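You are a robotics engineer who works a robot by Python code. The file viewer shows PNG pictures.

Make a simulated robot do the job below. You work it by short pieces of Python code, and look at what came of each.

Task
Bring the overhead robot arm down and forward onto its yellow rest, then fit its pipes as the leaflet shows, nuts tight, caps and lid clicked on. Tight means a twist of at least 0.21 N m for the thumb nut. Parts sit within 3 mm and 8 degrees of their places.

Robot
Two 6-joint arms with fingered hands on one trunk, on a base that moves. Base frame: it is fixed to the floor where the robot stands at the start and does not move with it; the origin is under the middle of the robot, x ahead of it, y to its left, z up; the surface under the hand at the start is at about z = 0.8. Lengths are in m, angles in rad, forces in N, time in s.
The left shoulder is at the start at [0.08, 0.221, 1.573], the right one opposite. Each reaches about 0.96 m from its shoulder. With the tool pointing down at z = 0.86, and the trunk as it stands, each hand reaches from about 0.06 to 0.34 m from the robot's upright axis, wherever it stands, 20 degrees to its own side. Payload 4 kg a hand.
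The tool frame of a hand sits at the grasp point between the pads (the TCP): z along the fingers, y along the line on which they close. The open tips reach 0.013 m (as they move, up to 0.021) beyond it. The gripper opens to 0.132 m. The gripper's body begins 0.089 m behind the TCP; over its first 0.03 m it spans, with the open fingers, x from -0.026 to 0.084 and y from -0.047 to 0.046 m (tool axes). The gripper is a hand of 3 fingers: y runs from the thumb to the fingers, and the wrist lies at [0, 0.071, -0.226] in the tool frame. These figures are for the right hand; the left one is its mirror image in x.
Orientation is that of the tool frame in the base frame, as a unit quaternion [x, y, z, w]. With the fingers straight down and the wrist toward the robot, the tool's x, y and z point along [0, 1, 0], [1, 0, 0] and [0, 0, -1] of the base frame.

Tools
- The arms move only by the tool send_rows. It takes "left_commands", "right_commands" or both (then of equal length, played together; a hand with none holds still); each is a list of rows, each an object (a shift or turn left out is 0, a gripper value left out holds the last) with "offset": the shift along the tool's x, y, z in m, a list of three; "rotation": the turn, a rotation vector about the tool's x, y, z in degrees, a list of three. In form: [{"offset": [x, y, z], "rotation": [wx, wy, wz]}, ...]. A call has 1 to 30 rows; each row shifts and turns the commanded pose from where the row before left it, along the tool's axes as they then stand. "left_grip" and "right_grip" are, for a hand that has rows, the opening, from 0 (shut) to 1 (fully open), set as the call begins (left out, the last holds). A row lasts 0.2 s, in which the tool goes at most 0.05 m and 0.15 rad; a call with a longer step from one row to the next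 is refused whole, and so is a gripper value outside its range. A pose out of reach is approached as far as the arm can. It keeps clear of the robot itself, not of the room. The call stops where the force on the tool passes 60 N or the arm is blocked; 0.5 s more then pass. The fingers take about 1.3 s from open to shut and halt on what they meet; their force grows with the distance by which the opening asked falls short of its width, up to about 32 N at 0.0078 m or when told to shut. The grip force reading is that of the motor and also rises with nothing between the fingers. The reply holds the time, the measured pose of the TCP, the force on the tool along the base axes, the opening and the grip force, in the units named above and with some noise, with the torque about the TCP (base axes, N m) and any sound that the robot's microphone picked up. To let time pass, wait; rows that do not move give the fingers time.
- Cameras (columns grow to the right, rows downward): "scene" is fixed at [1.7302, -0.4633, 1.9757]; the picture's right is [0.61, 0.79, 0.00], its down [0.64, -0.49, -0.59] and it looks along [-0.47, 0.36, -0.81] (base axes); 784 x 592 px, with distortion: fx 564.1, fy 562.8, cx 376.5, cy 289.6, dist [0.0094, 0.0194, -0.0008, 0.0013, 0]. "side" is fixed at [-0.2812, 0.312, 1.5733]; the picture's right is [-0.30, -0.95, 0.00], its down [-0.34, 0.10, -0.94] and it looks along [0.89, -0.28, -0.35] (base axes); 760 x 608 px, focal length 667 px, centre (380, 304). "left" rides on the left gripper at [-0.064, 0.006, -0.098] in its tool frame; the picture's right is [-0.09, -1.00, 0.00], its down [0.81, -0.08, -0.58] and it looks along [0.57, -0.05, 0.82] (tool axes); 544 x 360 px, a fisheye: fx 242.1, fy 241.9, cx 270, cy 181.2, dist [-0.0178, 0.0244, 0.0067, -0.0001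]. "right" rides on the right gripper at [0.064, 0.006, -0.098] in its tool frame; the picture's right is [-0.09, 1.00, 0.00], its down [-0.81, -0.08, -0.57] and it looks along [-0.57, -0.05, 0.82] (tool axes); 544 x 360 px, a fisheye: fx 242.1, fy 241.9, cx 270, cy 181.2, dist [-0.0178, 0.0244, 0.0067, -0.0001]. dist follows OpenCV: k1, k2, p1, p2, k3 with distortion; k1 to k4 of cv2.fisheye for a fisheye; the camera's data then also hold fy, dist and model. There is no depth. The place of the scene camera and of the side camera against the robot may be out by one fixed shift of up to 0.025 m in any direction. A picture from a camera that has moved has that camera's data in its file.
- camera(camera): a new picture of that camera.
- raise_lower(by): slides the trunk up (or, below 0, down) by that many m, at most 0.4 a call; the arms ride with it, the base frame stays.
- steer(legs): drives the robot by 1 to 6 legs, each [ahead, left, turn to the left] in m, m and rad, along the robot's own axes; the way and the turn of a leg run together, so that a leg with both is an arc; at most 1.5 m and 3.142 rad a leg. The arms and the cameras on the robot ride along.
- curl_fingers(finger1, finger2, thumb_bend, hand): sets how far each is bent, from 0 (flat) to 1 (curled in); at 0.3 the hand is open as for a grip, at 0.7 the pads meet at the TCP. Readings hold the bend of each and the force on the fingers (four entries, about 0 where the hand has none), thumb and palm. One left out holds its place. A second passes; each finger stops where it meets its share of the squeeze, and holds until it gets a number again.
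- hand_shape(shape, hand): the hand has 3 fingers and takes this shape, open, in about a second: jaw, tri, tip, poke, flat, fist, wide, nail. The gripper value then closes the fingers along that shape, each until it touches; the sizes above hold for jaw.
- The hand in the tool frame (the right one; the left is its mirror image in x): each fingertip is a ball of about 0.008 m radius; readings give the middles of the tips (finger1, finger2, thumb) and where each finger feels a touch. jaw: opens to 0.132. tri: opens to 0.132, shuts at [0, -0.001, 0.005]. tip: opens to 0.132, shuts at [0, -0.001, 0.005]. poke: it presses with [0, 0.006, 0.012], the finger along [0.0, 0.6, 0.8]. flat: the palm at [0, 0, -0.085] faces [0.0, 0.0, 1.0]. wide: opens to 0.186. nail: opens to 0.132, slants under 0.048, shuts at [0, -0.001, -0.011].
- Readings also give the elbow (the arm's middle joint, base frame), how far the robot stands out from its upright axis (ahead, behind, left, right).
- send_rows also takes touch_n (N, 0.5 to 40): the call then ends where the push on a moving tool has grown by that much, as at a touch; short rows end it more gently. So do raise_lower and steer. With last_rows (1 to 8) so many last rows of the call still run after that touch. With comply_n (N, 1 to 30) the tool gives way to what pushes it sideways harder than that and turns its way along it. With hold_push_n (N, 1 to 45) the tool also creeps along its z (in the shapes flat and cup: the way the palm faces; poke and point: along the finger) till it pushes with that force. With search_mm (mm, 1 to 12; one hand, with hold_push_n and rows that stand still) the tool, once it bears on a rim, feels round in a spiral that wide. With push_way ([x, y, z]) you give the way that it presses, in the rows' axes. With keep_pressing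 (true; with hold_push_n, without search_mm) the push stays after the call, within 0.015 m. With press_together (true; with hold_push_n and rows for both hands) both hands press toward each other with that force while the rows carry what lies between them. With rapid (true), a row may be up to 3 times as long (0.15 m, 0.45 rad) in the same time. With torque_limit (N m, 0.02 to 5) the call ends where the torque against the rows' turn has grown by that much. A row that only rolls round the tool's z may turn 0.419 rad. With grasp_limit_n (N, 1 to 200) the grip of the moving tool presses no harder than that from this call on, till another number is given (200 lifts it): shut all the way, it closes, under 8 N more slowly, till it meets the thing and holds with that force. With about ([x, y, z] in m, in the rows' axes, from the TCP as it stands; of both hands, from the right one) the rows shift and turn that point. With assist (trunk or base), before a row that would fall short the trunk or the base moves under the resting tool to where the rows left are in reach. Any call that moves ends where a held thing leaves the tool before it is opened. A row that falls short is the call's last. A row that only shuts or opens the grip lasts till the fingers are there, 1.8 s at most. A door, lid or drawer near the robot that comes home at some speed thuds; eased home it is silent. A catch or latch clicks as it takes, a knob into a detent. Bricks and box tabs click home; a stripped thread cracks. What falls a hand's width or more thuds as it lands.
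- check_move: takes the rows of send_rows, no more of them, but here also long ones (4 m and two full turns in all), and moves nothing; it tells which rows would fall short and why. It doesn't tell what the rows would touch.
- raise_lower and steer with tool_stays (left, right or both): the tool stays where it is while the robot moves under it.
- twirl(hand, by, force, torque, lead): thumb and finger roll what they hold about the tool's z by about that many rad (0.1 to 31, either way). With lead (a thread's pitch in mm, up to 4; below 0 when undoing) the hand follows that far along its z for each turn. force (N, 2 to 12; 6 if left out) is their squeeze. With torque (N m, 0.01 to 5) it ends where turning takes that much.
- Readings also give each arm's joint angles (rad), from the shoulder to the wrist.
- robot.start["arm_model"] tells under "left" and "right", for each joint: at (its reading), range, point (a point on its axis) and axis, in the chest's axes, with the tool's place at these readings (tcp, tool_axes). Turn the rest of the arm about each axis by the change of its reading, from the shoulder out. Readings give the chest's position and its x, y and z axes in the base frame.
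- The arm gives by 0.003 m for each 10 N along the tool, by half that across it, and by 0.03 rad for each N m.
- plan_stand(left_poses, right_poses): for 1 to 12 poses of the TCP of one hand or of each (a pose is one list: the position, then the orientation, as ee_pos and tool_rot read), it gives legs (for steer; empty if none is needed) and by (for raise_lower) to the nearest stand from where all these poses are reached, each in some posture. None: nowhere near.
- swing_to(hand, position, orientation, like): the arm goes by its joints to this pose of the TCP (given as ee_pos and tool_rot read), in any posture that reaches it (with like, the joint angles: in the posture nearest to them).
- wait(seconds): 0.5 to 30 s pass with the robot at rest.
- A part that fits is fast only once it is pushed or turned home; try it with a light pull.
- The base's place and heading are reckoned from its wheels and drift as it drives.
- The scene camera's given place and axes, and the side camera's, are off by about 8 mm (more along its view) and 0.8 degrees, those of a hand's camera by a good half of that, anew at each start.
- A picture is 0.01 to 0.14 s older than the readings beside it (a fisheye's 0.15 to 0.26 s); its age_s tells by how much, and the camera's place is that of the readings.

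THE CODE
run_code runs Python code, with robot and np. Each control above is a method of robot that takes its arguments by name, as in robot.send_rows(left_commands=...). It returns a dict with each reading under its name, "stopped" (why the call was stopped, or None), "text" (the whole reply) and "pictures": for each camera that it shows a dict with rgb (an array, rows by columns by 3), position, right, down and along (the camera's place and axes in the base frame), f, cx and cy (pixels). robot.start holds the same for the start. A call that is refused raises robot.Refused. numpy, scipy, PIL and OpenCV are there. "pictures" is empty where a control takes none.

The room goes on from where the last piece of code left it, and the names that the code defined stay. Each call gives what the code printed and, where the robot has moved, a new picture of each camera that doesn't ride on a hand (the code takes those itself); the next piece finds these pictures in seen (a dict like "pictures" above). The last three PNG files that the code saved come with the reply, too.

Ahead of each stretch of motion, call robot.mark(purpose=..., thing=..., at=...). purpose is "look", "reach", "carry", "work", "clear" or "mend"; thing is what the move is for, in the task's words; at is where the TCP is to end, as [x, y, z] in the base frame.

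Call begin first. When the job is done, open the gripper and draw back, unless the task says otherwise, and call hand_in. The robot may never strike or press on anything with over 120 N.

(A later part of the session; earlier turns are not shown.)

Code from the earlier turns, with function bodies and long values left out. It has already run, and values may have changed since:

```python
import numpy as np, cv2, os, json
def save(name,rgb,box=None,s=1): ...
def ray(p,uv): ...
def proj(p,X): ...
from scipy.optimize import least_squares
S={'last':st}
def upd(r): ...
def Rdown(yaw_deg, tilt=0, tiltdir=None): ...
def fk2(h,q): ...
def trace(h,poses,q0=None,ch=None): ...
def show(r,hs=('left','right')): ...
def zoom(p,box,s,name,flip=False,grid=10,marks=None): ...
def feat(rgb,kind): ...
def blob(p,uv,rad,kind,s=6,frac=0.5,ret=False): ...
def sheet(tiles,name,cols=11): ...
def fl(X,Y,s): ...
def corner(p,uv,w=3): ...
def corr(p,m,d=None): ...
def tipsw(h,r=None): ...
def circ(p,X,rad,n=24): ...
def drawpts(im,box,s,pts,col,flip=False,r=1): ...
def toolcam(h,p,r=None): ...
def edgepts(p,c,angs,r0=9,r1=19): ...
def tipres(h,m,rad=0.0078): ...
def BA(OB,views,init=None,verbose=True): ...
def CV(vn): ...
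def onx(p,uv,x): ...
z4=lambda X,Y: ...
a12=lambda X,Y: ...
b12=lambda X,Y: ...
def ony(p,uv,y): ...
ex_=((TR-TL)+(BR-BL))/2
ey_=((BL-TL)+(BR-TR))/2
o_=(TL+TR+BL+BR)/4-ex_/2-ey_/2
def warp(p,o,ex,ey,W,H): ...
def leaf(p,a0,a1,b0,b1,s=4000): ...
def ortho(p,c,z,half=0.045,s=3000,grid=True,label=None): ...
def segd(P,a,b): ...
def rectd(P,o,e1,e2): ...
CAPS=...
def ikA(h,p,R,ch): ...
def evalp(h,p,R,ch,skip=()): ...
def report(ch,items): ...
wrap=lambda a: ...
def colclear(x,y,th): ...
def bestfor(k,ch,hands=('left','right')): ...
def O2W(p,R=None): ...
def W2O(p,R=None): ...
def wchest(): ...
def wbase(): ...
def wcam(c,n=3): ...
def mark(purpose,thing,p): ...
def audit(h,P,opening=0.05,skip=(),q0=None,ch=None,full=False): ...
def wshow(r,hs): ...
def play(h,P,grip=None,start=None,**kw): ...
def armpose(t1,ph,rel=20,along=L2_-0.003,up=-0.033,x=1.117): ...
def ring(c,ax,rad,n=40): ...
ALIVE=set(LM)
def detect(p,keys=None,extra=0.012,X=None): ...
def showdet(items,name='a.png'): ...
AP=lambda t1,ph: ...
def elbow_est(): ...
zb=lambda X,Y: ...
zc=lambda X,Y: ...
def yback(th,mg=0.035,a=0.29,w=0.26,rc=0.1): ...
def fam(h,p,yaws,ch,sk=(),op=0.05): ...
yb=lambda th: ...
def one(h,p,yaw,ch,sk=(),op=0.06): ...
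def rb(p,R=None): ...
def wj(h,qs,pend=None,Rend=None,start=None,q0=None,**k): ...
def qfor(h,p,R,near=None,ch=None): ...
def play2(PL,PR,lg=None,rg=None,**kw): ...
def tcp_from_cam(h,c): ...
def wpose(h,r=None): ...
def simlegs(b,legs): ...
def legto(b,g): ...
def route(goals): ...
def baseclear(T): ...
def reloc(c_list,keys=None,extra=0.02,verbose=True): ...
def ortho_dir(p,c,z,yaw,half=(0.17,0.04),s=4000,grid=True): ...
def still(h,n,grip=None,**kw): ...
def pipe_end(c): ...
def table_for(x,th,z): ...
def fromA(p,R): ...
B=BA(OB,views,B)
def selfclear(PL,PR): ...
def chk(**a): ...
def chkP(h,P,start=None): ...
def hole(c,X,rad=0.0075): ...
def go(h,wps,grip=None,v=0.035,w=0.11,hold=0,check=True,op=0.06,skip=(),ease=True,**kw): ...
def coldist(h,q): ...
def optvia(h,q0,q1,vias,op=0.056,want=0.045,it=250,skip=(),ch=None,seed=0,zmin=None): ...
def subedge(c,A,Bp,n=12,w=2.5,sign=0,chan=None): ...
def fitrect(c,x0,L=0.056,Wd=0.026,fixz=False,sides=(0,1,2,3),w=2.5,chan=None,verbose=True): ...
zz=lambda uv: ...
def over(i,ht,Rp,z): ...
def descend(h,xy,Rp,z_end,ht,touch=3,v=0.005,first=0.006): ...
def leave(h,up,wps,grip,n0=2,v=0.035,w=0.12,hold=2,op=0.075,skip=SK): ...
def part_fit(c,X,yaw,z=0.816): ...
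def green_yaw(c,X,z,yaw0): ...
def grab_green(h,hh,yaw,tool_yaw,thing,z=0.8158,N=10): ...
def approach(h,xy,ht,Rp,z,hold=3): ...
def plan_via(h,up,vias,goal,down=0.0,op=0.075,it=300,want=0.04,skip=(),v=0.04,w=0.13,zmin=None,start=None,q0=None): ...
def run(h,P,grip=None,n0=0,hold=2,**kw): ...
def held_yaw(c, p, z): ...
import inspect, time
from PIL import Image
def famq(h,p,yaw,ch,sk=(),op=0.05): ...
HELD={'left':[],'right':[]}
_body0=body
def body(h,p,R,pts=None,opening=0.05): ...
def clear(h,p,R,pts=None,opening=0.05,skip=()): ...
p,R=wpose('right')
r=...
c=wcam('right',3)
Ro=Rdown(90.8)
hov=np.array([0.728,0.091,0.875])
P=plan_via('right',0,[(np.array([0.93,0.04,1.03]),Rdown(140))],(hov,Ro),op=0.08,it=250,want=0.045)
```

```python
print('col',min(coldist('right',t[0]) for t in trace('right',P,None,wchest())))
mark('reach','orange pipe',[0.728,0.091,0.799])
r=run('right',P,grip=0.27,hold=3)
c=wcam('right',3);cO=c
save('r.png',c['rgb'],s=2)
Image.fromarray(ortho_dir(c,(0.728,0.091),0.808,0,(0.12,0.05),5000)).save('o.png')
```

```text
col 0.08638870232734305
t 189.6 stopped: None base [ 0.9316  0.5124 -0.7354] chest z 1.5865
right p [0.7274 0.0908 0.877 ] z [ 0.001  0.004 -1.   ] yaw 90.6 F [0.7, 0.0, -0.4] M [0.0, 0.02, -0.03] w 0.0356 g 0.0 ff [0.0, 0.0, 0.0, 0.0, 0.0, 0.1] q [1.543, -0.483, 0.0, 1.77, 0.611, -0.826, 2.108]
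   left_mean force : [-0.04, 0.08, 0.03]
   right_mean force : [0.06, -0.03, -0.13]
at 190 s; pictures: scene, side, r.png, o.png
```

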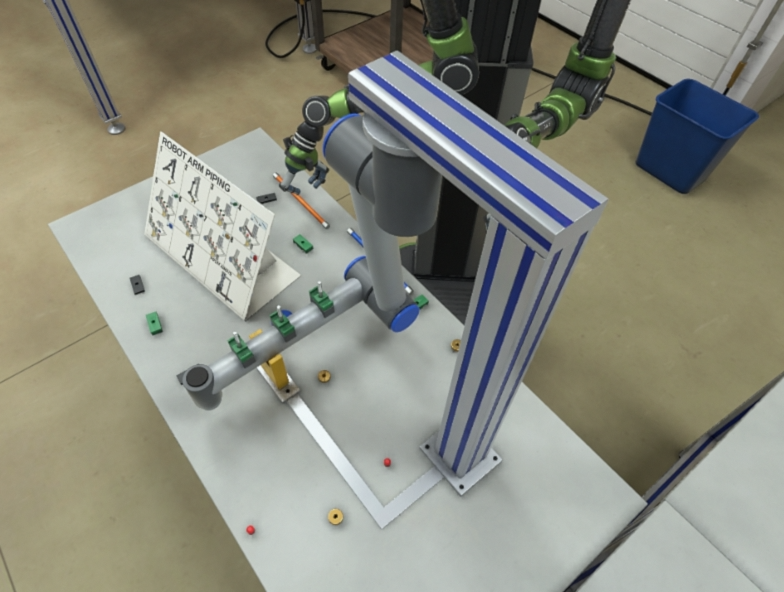

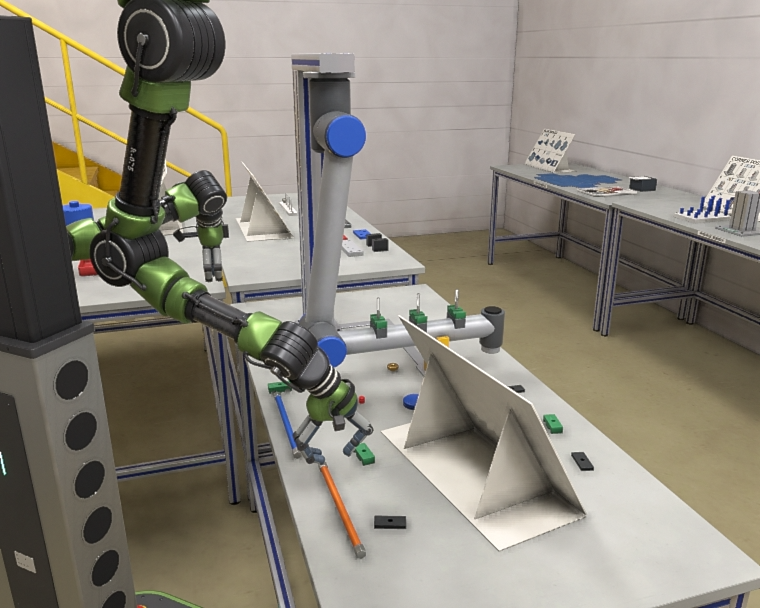

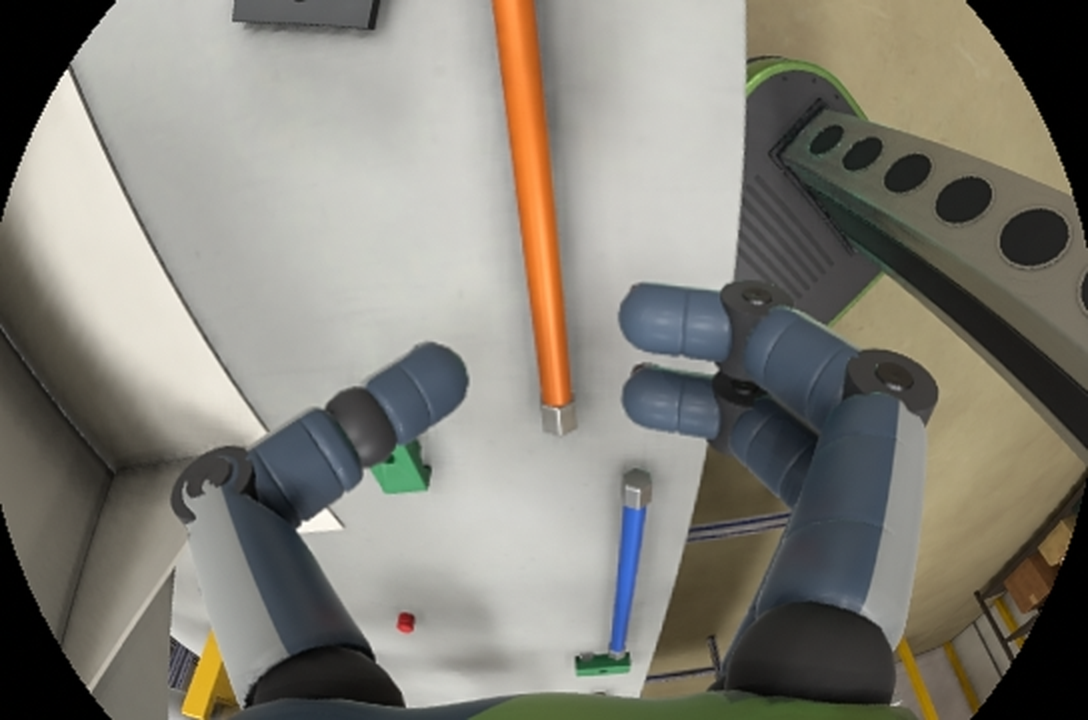

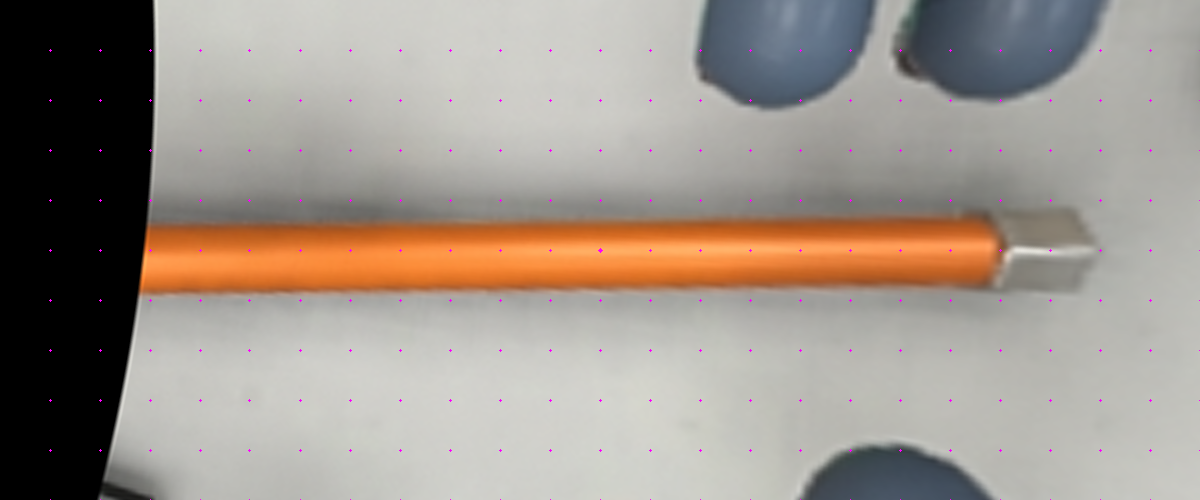

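```python
Ro=Rdown(90.6);tg=np.array([0.727,0.090,0.8015])
mark('reach','orange pipe',[0.727,0.090,0.799])
r=go('right',[(tg+[0,0,0.02],Ro),(tg,Ro)],v=0.02,op=0.036)
r=still('right',6,hold_push_n=3)
c=wcam('right',2);save('r0.png',c['rgb'],s=2)
```

```text
right rows 6 ikerr 0.0 jointmargin 0.34 max dq 0.07 clear (0.062, 'hand-table', 5) qend [ 1.53 -0.38  0.    1.45  0.76 -0.64  1.92]
t 191.3 stopped: None base [ 0.9316  0.5124 -0.7354] chest z 1.5865
right p [0.7261 0.0912 0.8016] z [-0.005  0.    -1.   ] yaw 90.7 F [0.0, 0.0, -0.1] M [0.01, 0.0, 0.02] w 0.0356 g 0.1 ff [0.1, 0.1, 0.1, 0.0, 0.0, 0.0] q [1.55, -0.386, 0.0, 1.461, 0.764, -0.66, 1.897]
t 192.8 stopped: None base [ 0.9315  0.5124 -0.7354] chest z 1.5865
right p [0.7259 0.0894 0.7976] z [-0.007 -0.002 -1.   ] yaw 90.7 F [-0.1, -0.9, 1.6] M [-0.01, 0.0, -0.03] w 0.0356 g 0.0 ff [0.1, 0.0, 0.1, 0.0, 1.5, 0.0] q [1.548, -0.377, 0.0, 1.44, 0.777, -0.648, 1.881]
   left_mean force : [-0.04, -0.01, 0.17]
   right_mean force : [0.1, -0.06, 0.09]
   right_touch : [None, None, [-0.0033, -0.0257, -0.0023]]
  tips [[0.012, 0.0259, -0.0112], [-0.0121, 0.0261, -0.0103], [-0.0006, -0.0264, -0.0118]]
at 193 s; pictures: scene, side, r0.png
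```

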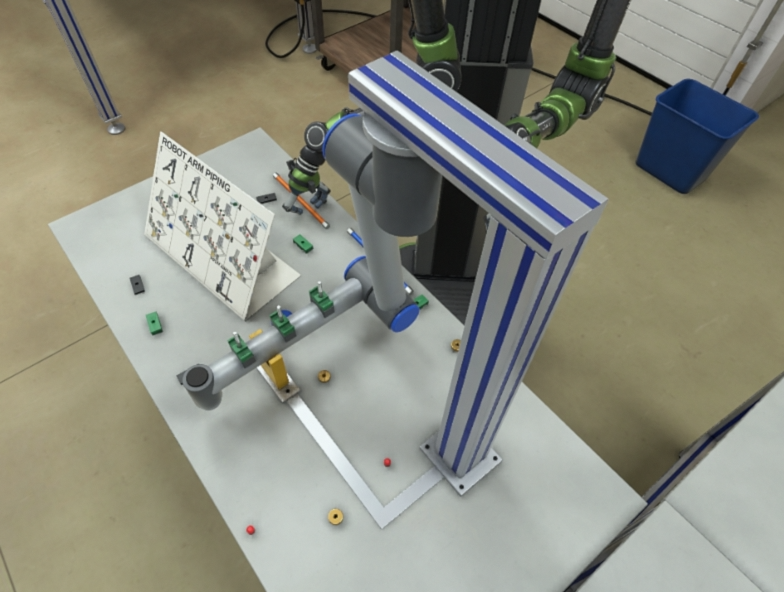

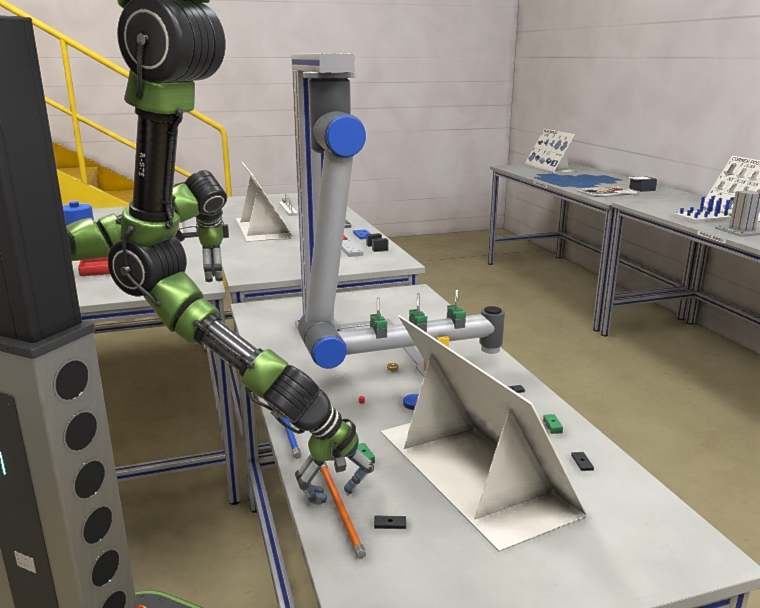

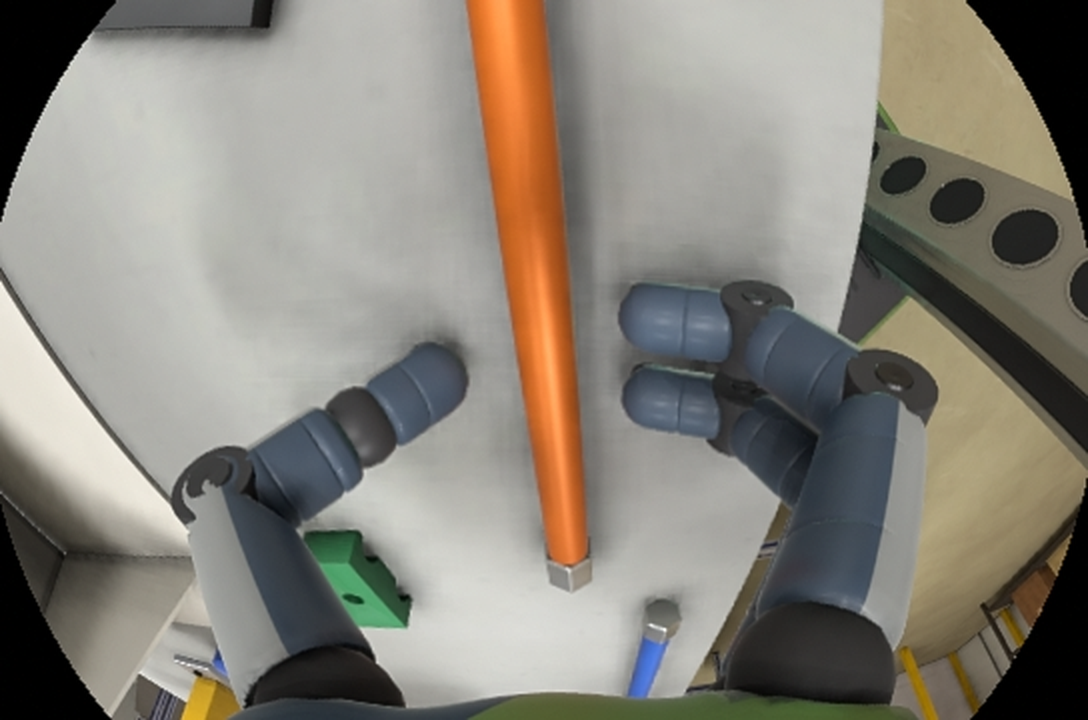

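```python
r=still('right',6,grip=0,hold_push_n=3,grasp_limit_n=6)
def pipefit(c,col,A,Bp,rad=0.0065,fixrad=True,n=40,verbose=True,win=0.006):
    """cylinder through silhouette edges between world points A,Bp; returns refined A,B"""
    A=np.array(A,float);Bp=np.array(Bp,float);im=c['rgb'].astype(np.float32)
    F=(im[...,0]-im[...,2]) if col=='orange' else (im[...,2]-im[...,0])
    F=F/(im.sum(2)+30)*3
    o=c['position'];d=(Bp-A)/np.linalg.norm(Bp-A);e1=np.cross(d,[0,0,1.]);e1/=np.linalg.norm(e1);e2=np.cross(e1,d)
    x=np.zeros(5);x[4]=rad
    ends=lambda x:(A+x[0]*e1+x[1]*e2,Bp+x[2]*e1+x[3]*e2)
    for it in range(3):
        a,b=ends(x);E=[]
        for t in np.linspace(0,1,n):
            m=a*(1-t)+b*t;nn=np.cross(b-a,m-o);nn/=np.linalg.norm(nn)
            for sg in(-1,1):
                s=np.linspace(0 if it else -0.002,rad+(win if it==0 else 0.003),70);uv=proj(c,m+sg*s[:,None]*nn)
                if uv[:,0].min()<2 or uv[:,1].min()<2 or uv[:,0].max()>541 or uv[:,1].max()>357: continue
                f=cv2.remap(F,uv[None,:,0].astype(np.float32),uv[None,:,1].astype(np.float32),cv2.INTER_CUBIC)[0]
                k=f.argmax();hi=f[k];lo=f[-4:].mean()
                if hi<0.6 or abs(lo)>0.25: continue
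                th=0.5*(min(hi,1.2)+lo);j=np.where(f>th)[0].max()
                if j>=len(s)-1: continue
                w=(f[j]-th)/(f[j]-f[j+1]);E.append((sg,ray(c,uv[j]*(1-w)+uv[j+1]*w)))
        V=np.array([v for _,v in E]);sgs=np.array([s for s,_ in E])
        def res(y):
            a,b=ends(y);dd=(b-a)/np.linalg.norm(b-a);nn=np.cross(dd,V);nn/=np.linalg.norm(nn,axis=1)[:,None]
            return np.r_[(nn@(o-a)-sgs*y[4])*1e4,(y[4]-rad)*(1e6 if fixrad is True else 1e2),((y[1]*1e6,y[3]*1e6) if fixrad is False else (y[1]*50,y[3]*50))]
        s=least_squares(res,x,loss='cauchy',f_scale=1.5,x_scale=0.001);x=s.x
    if verbose: print('pipefit n',len(E),'rad',round(x[4],5),'res mm',round(np.median(np.abs(s.fun))/10,3))
    return ends(x)+(x[4],)
c=wcam('right',3);p,R=wpose('right')
a,b,rad=pipefit(c,'orange',(0.665,0.0893,0.8095),(0.80,0.0905,0.8095),fixrad=False)
print(a,b,rad,R.T@(a-p),R.T@(b-p))
RAD=rad
a,b,rad=pipefit(c,'orange',a,b,rad=RAD)
print(a,b,rad,R.T@(a-p),R.T@(b-p))
save('r0.png',c['rgb'],s=2)
```

```text
t 195.7 stopped: None base [ 0.9316  0.5124 -0.7354] chest z 1.5865
right p [0.7273 0.0917 0.798 ] z [-0.005 -0.001 -1.   ] yaw 90.6 F [0.2, -0.5, 2.3] M [-0.02, 0.04, 0.02] w 0.0105 g 6.1 ff [2.6, 2.8, 0.0, 0.0, 6.3, 0.1] q [1.548, -0.379, 0.0, 1.438, 0.777, -0.648, 1.881]
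   left_mean force : [-0.25, -0.04, 0.15]
   right_mean force : [-0.13, -0.58, 2.33]
   right_touch : [[0.0123, 0.0068, -0.0101], [-0.0123, 0.0074, -0.0099], [-0.0005, -0.0063, -0.0109]]
  tips [[0.0123, 0.0124, -0.0114], [-0.0117, 0.013, -0.0111], [-0.0001, -0.0138, -0.0136]]
pipefit n 76 rad 0.00668 res mm 0.048
[0.665  0.0903 0.8095] [0.8    0.0913 0.8095] 0.006681124819453928 [ 0.0624 -0.0007 -0.0112] [-0.0726 -0.0012 -0.0118]
pipefit n 76 rad 0.00668 res mm 0.041
[0.665  0.0903 0.8101] [0.8    0.0913 0.8089] 0.006681120032841211 [ 0.0624 -0.0007 -0.0118] [-0.0726 -0.0012 -0.0113]
at 196 s; pictures: scene, side, r0.png
```

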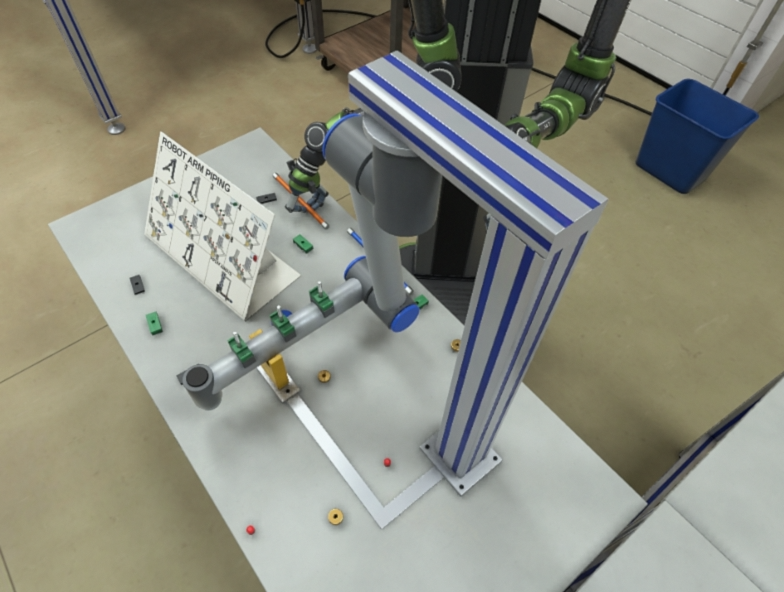

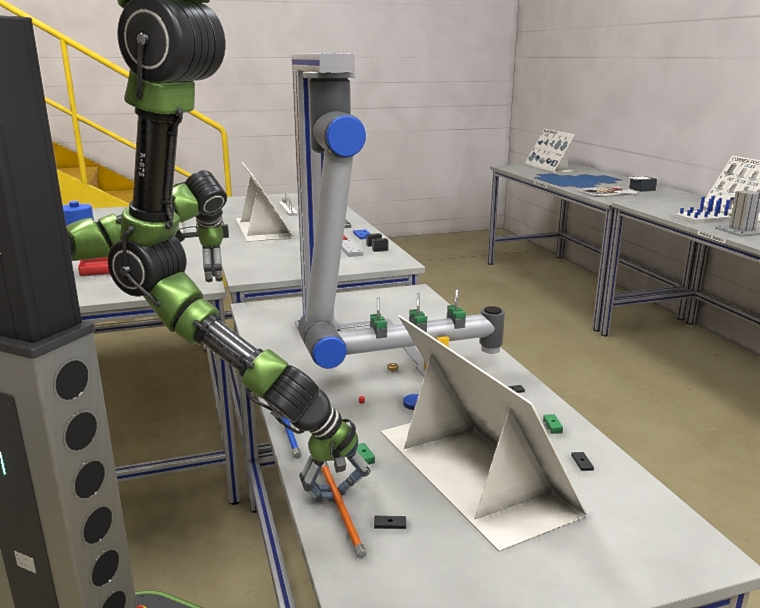

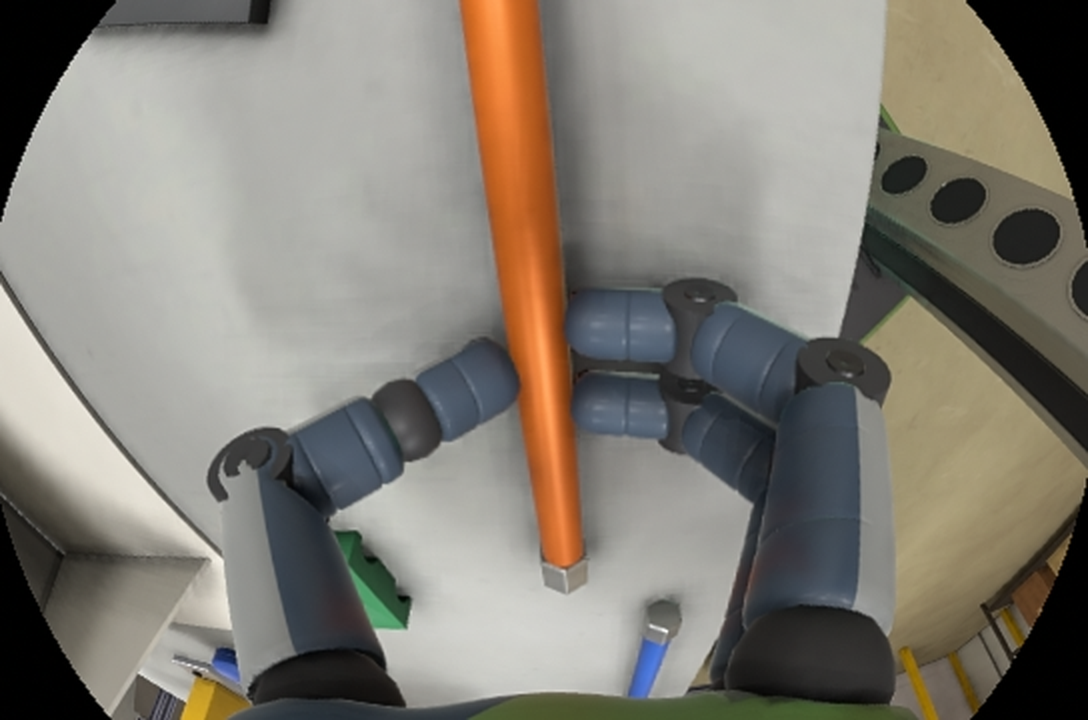

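```python
def pipe_tool(h,col,x0=-0.07,x1=0.06,c=None):
    c=c or wcam(h,3);p,R=wpose(h)
    a,b,_=pipefit(c,col,p+R@[x0,-0.001,-0.0095],p+R@[x1,-0.001,-0.0095],rad=0.0065)
    ta,tb=R.T@(a-p),R.T@(b-p);print('pipe in tool',ta.round(4),tb.round(4));return c,ta,tb
def endpix(c,col,u0,v0,v1):
    im=c['rgb'].astype(float);F=((im[...,0]-im[...,2]) if col=='orange' else (im[...,2]-im[...,0]))/(im.sum(2)+30)*3
    f=F[v0:v1,u0-2:u0+3].mean(1);j=np.where(f>0.55)[0].max();return v0+j+(f[j]-0.55)/(f[j]-f[j+1])
c0=c;print('end row',endpix(c0,'orange',282,260,300))
p,R=wpose('right');mark('carry','orange pipe',[1.1315,-0.176,0.974])
P=[(p+[0,0,z],R) for z in (0.003,0.009,0.017,0.025,0.03)]
r=play('right',P+[P[-1]]*2,grasp_limit_n=8)
print(r['right_fingertips'])
c,ta,tb=pipe_tool('right','orange');print('end row',endpix(c,'orange',282,230,300))
save('r0.png',c['rgb'],s=2)
```

```text
end row 283.5623357312789
t 197.2 stopped: None base [ 0.9315  0.5124 -0.7354] chest z 1.5865
right p [0.7267 0.0912 0.8262] z [-0.005 -0.    -1.   ] yaw 90.7 F [0.0, 0.4, -0.6] M [0.0, 0.0, 0.02] w 0.0097 g 8.1 ff [3.3, 3.2, 0.0, 0.0, 6.4, 0.1] q [1.55, -0.421, 0.0, 1.567, 0.707, -0.712, 1.972]
   left_mean force : [0.03, -0.06, -0.37]
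   right_mean force : [-0.16, 0.15, -0.21]
   right_touch : [[0.0114, 0.0062, -0.0101], [-0.012, 0.0058, -0.01], [-0.0001, -0.007, -0.0106]]
[[0.012, 0.0124, -0.0104], [-0.0117, 0.013, -0.0111], [-0.0005, -0.0134, -0.0121]]
pipefit n 76 rad 0.0065 res mm 0.036
pipe in tool [-0.07   -0.0008 -0.0172] [ 0.06   -0.0009 -0.0093]
end row 289.25169951300353
at 197 s; pictures: scene, side, r0.png
```

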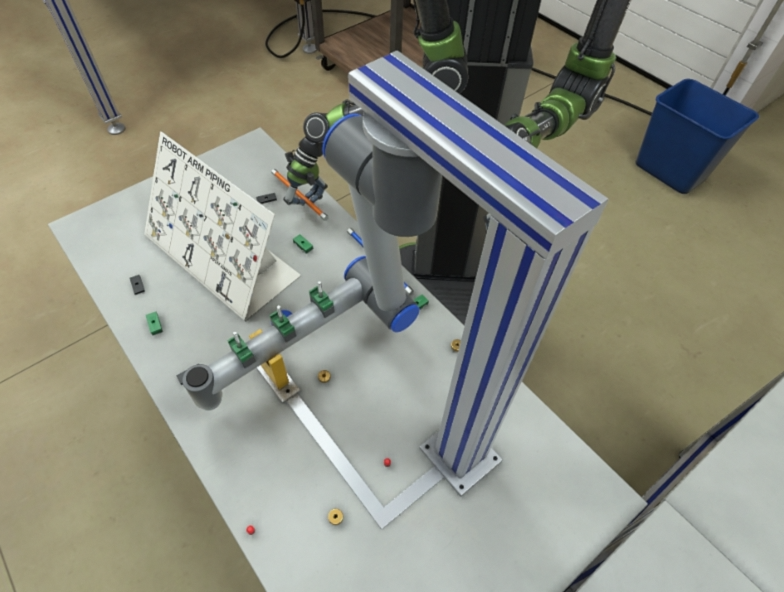

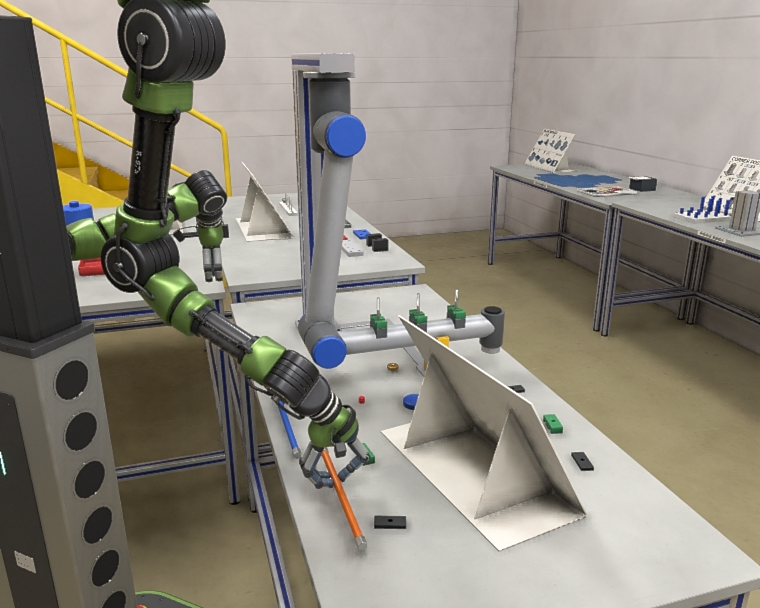

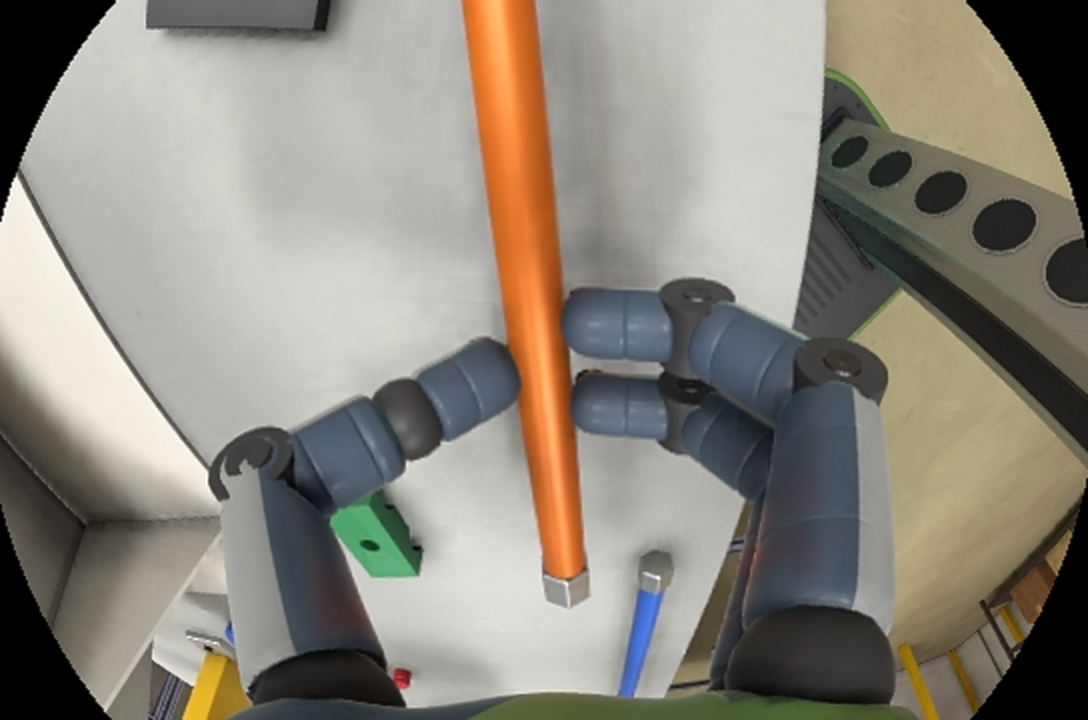

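```python
c=wcam('right',3);print('end row',endpix(c,'orange',282,230,320))
r=upd(robot.wait(seconds=1.5));print(r['time'],r['right_width'],r['right_finger forces'],r['right_touch'],r['right_fingertips'])
c,ta,tb=pipe_tool('right','orange');print('end row',endpix(c,'orange',282,230,320))
```

```text
end row 289.2555452837374
198.7 0.0097 [3.2, 3.3, 0.1, 0.0, 6.4, 0.0] [[0.0114, 0.0065, -0.0094], [-0.012, 0.0058, -0.0102], [-0.0002, -0.0066, -0.0103]] [[0.012, 0.0124, -0.0104], [-0.0117, 0.013, -0.0111], [-0.0005, -0.0134, -0.0121]]
pipefit n 76 rad 0.0065 res mm 0.042
pipe in tool [-0.07   -0.0008 -0.0172] [ 0.06   -0.0008 -0.0102]
end row 289.6110212837056
at 199 s; pictures: scene, side
```

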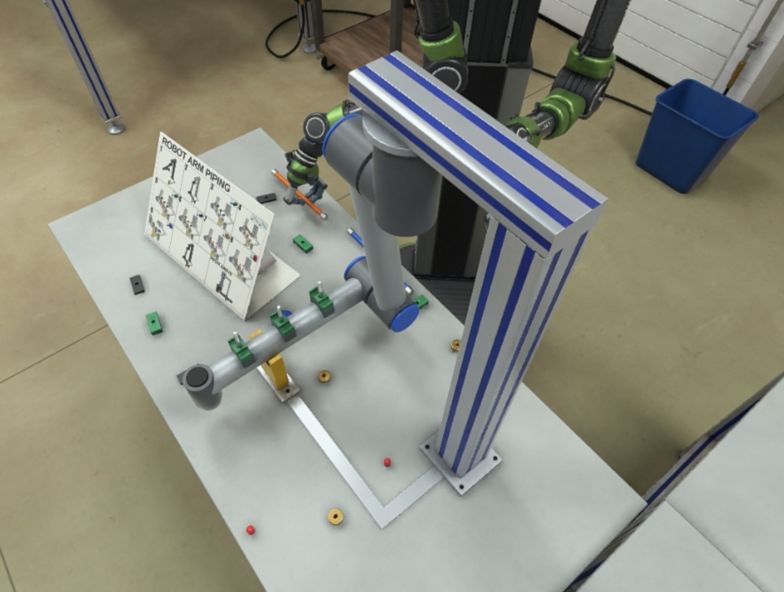

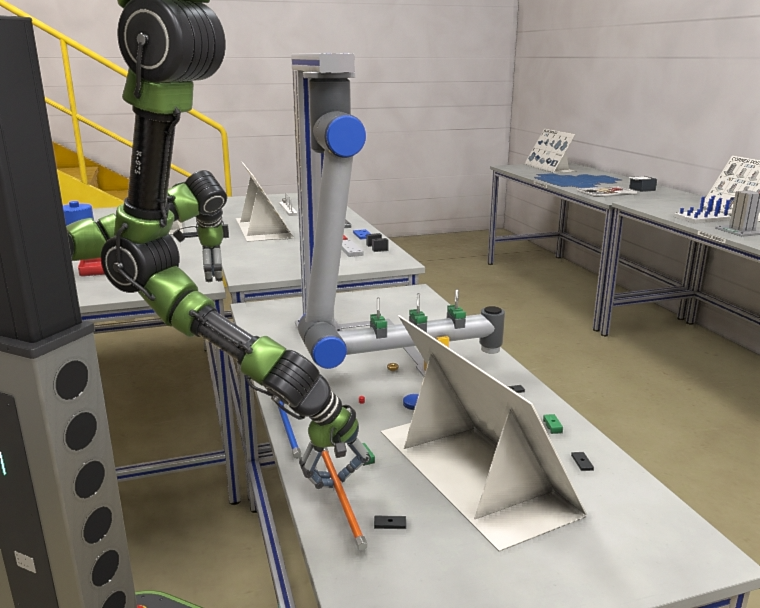

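```python
HELD['right']=[((x,0,-0.0105+0.075*x),0.009) for x in np.arange(-0.096,0.18,0.025)]
Rp=Rdown(180,3.8,-90);goal=(np.array([1.1315,-0.1757,1.075]),Rp)
P=plan_via('right',0.025,[(np.array([0.83,0.04,1.03]),Rdown(110)),(np.array([1.02,-0.06,1.11]),Rdown(155))],goal,op=0.075,it=500,want=0.038,v=0.032,w=0.10)
P2=P[:-1]+[(goal[0],Rp),(goal[0]-[0,0,0.015],Rp),(goal[0]-[0,0,0.027],Rp),(goal[0]-[0,0,0.033],Rp)]
audit('right',P2,0.075,full=True);print(chkP('right',P2),min(coldist('right',t[0]) for t in trace('right',P2,None,wchest())))
```

```text
cost 1.279 minclear 0.038
0 [0.727 0.091 0.842] [ 1.53 -0.44  0.    1.63  0.66 -0.73  2.04] 0.0 (0.029, 'held-table')
1 [0.724 0.079 0.868] [ 1.51 -0.45  0.    1.71  0.64 -0.78  2.07] 0.0 (0.056, 'held-table')
2 [0.723 0.062 0.894] [ 1.49 -0.45  0.    1.78  0.63 -0.83  2.1 ] 0.0 (0.083, 'held-table')
3 [0.724 0.046 0.921] [ 1.46 -0.45  0.    1.86  0.63 -0.88  2.12] 0.0 (0.111, 'held-table')
4 [0.727 0.032 0.948] [ 1.44 -0.44  0.    1.93  0.62 -0.93  2.15] 0.0 (0.105, 'fing-leaf')
5 [0.733 0.019 0.975] [ 1.4  -0.43  0.    2.    0.61 -0.99  2.18] 0.0 (0.079, 'fing-leaf')
6 [0.742 0.007 1.003] [ 1.37 -0.42  0.    2.07  0.6  -1.05  2.21] 0.0 (0.058, 'fing-leaf')
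7 [ 0.753 -0.003  1.03 ] [ 1.33 -0.41  0.    2.14  0.6  -1.12  2.24] 0.0 (0.045, 'fing-leaf')
8 [ 0.768 -0.01   1.055] [ 1.28 -0.39  0.    2.2   0.59 -1.19  2.28] 0.0 (0.045, 'fing-leaf')
9 [ 0.787 -0.017  1.079] [ 1.22 -0.37  0.    2.25  0.58 -1.27  2.32] 0.0 (0.048, 'held-leaf')
10 [ 0.809 -0.021  1.101] [ 1.15 -0.33  0.    2.3   0.57 -1.36  2.36] 0.0 (0.038, 'held-leaf')
11 [ 0.833 -0.024  1.117] [ 1.07 -0.29  0.    2.32  0.57 -1.45  2.4 ] 0.0 (0.04, 'held-leaf')
12 [ 0.858 -0.027  1.13 ] [ 0.99 -0.24  0.    2.33  0.56 -1.52  2.43] 0.0 (0.048, 'held-leaf')
13 [ 0.88  -0.033  1.132] [ 0.92 -0.18  0.    2.29  0.56 -1.59  2.46] 0.0 (0.05, 'held-leaf')
14 [ 0.901 -0.046  1.127] [ 0.85 -0.11  0.    2.21  0.57 -1.64  2.47] 0.0 (0.045, 'held-leaf')
15 [ 0.923 -0.061  1.121] [ 0.79 -0.02  0.    2.11  0.57 -1.68  2.49] 0.0 (0.042, 'held-leaf')
16 [ 0.949 -0.077  1.116] [ 0.72  0.05  0.    2.01  0.57 -1.7   2.49] 0.0 (0.043, 'held-leaf')
17 [ 0.976 -0.092  1.112] [ 0.66  0.12  0.    1.92  0.58 -1.69  2.48] 0.0 (0.037, 'fing-leaf')
18 [ 1.003 -0.107  1.108] [ 0.6   0.17  0.    1.83  0.58 -1.68  2.44] 0.0 (0.042, 'fing-leaf')
19 [ 1.03  -0.121  1.103] [ 0.55  0.23  0.    1.75  0.58 -1.65  2.38] 0.0 (0.063, 'fing-leaf')
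20 [ 1.056 -0.135  1.098] [ 0.5   0.27  0.    1.67  0.59 -1.62  2.31] 0.0 (0.056, 'fing-s1')
21 [ 1.082 -0.149  1.091] [ 0.46  0.31  0.    1.6   0.59 -1.57  2.23] 0.0 (0.056, 'fing-s1')
22 [ 1.106 -0.162  1.084] [ 0.42  0.34  0.    1.53  0.59 -1.52  2.14] 0.0 (0.042, 'held-s3')
23 [ 1.124 -0.171  1.078] [ 0.4   0.36  0.    1.48  0.59 -1.47  2.07] 0.0 (0.04, 'held-s3')
24 [ 1.132 -0.176  1.075] [ 0.39  0.37  0.    1.46  0.6  -1.45  2.04] 0.0 (0.044, 'held-s3')
25 [ 1.132 -0.176  1.06 ] [ 0.39  0.36  0.    1.42  0.6  -1.41  2.01] 0.0 (0.03, 'held-s3')
26 [ 1.132 -0.176  1.048] [ 0.39  0.36  0.    1.39  0.6  -1.39  1.99] 0.0 (0.02, 'held-s3')
27 [ 1.132 -0.176  1.042] [ 0.39  0.36  0.    1.37  0.6  -1.37  1.98] 0.0001 (0.016, 'held-s3')
right rows 28 ikerr 0.0001 jointmargin 0.24 max dq 0.1 clear (0.016, 'held-s3', 27) qend [ 0.39  0.36  0.    1.37  0.6  -1.37  1.98]
True 0.11007629700464465
at 199 s; pictures: scene, side
```

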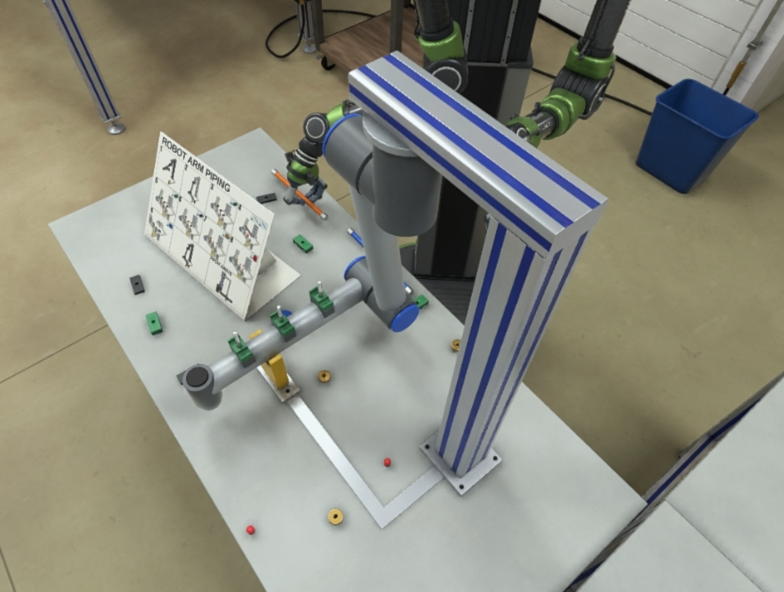

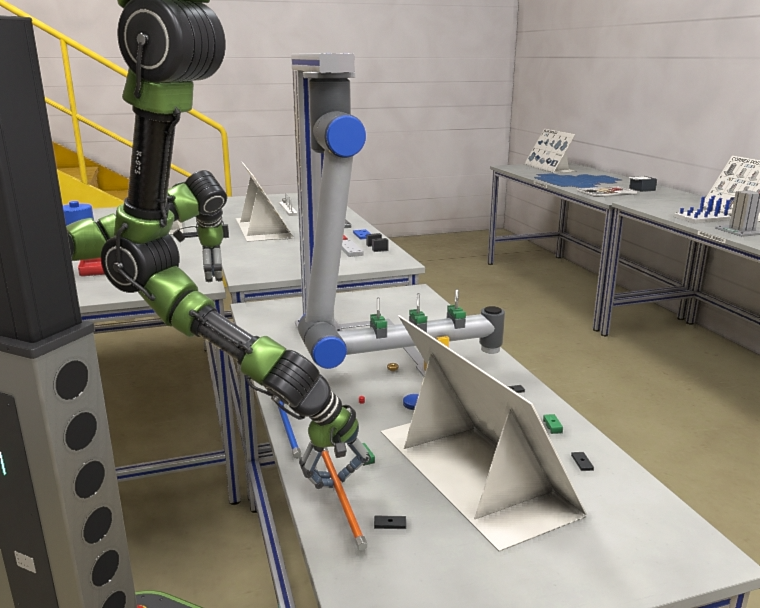

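```python
mark('carry','orange pipe',[1.1315,-0.176,0.974])
r=run('right',P2,hold=2)
c,ta,tb=pipe_tool('right','orange');print('end row',endpix(c,'orange',282,230,330));cH=c
save('r0.png',c['rgb'],s=2)
Image.fromarray(np.hstack([ortho(c,(1.115,-0.16),z,(0.045,0.10),5000) for z in (0.983,1.034)])).save('o.png')
```

```text
t 203.2 stopped: stopped in row 21 (right hand): the held thing left the tool; the commanded pose is now the measured one base [ 0.9316  0.5123 -0.7354] chest z 1.5853
right p [ 0.993  -0.0993  1.1108] z [ 0.     0.173 -0.985] yaw 155.3 F [-0.8, 0.6, 0.0] M [-0.01, -0.01, -0.03] w 0.0 g 4.9 ff [0.1, 0.0, 0.0, 0.0, 0.0, 0.1] q [0.625, 0.145, 0.0, 1.888, 0.579, -1.702, 2.45]
   heard : thud
   stopped in row 21 (right hand) : the held thing left the tool; the commanded pose is now the measured one
pipefit n 7 rad 0.0065 res mm 0.016
pipe in tool [-0.07    0.0182 -0.0084] [ 0.06   -0.0049 -0.0128]
end row 327.81163370264926
at 203 s; pictures: scene, side, r0.png, o.png
```

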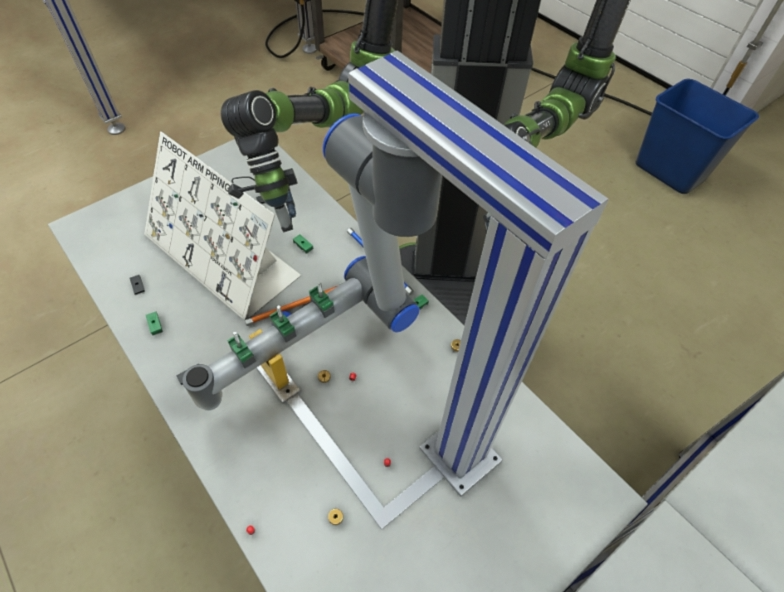

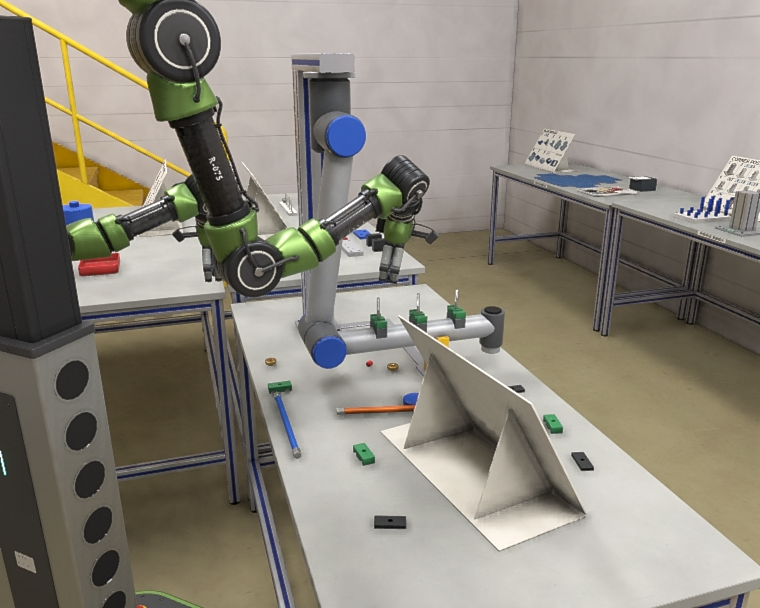

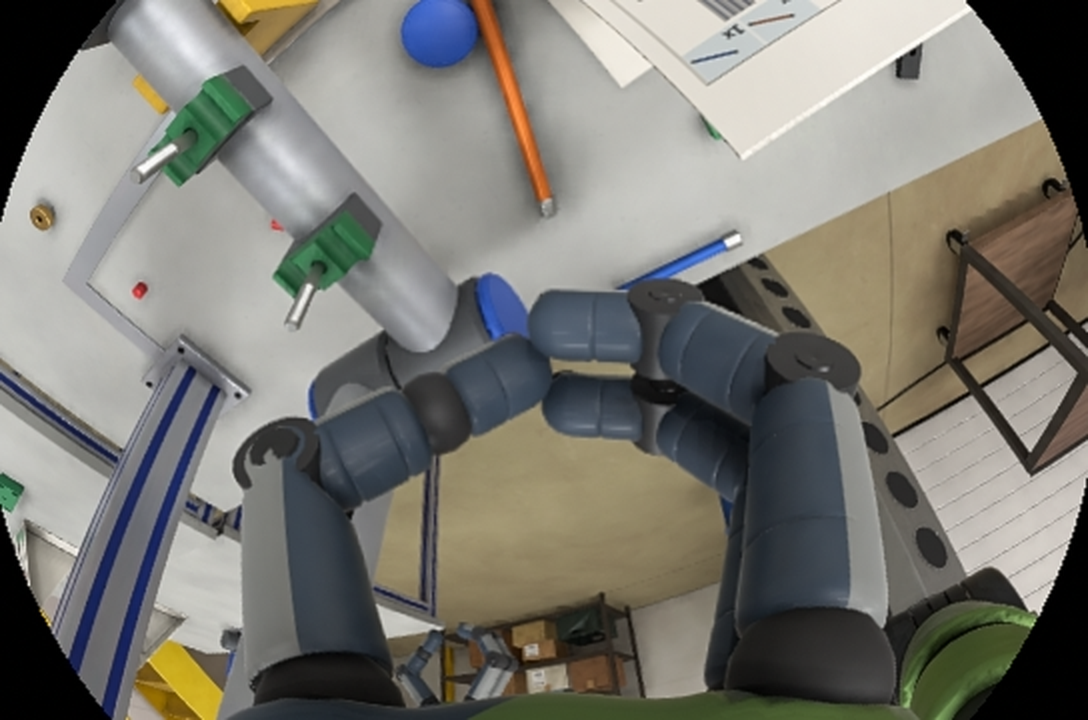

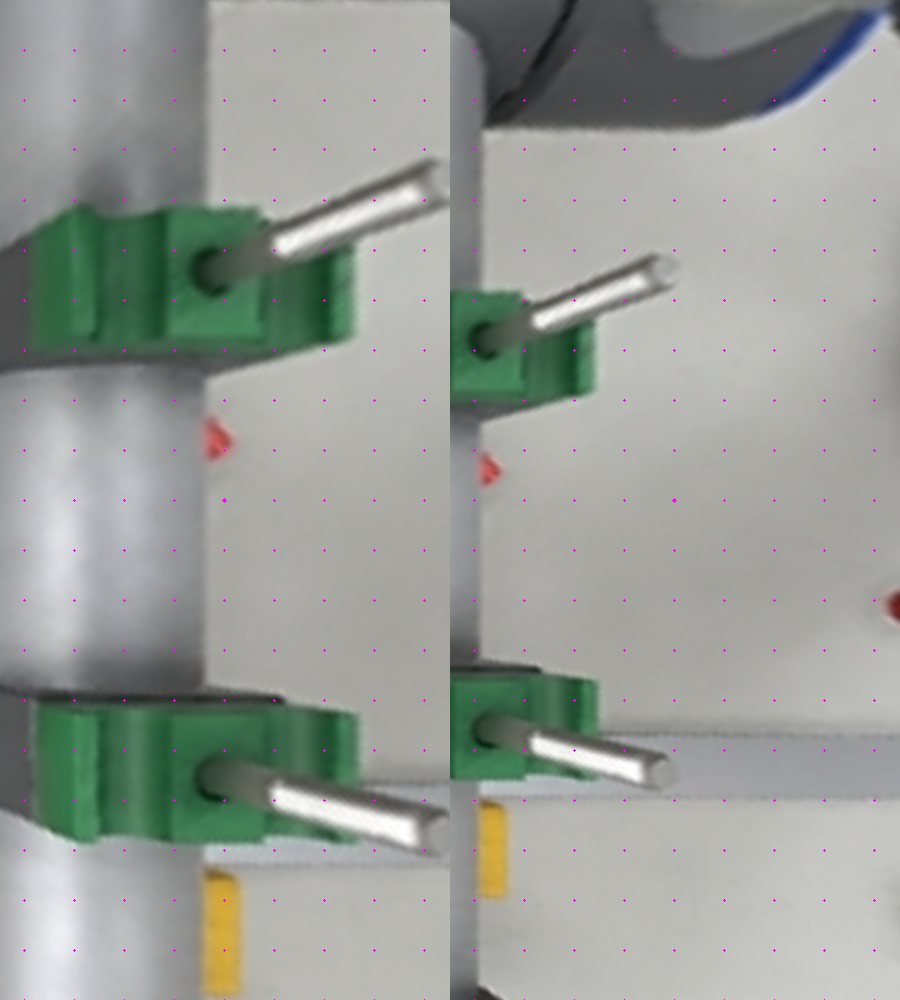

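```python
HELD['right']=[]
r=upd(robot.wait(seconds=0.5))
c=wcam('right',4);cs=wcam('scene',8);cd=wcam('side',8);cF=c
Image.fromarray(ortho(c,(1.02,-0.08),0.808,(0.13,0.16),3000)).save('o.png')
zoom(cs,(230,240,410,400),6,'s.png');zoom(cd,(320,330,460,450),7,'d.png')
for k in ('lfTL','lfTR'): print(k,proj(cs,B['X'][k]),proj(cd,B['X'][k]),proj(c,B['X'][k]))
```

```text
lfTL [159.703  130.3039] [530.956  404.3902] [ 669.5411 -113.3747]
lfTR [273.1562 213.9379] [398.1726 314.896 ] [367.3563  75.0562]
at 208 s; pictures: scene, side, o.png, s.png, d.png
```

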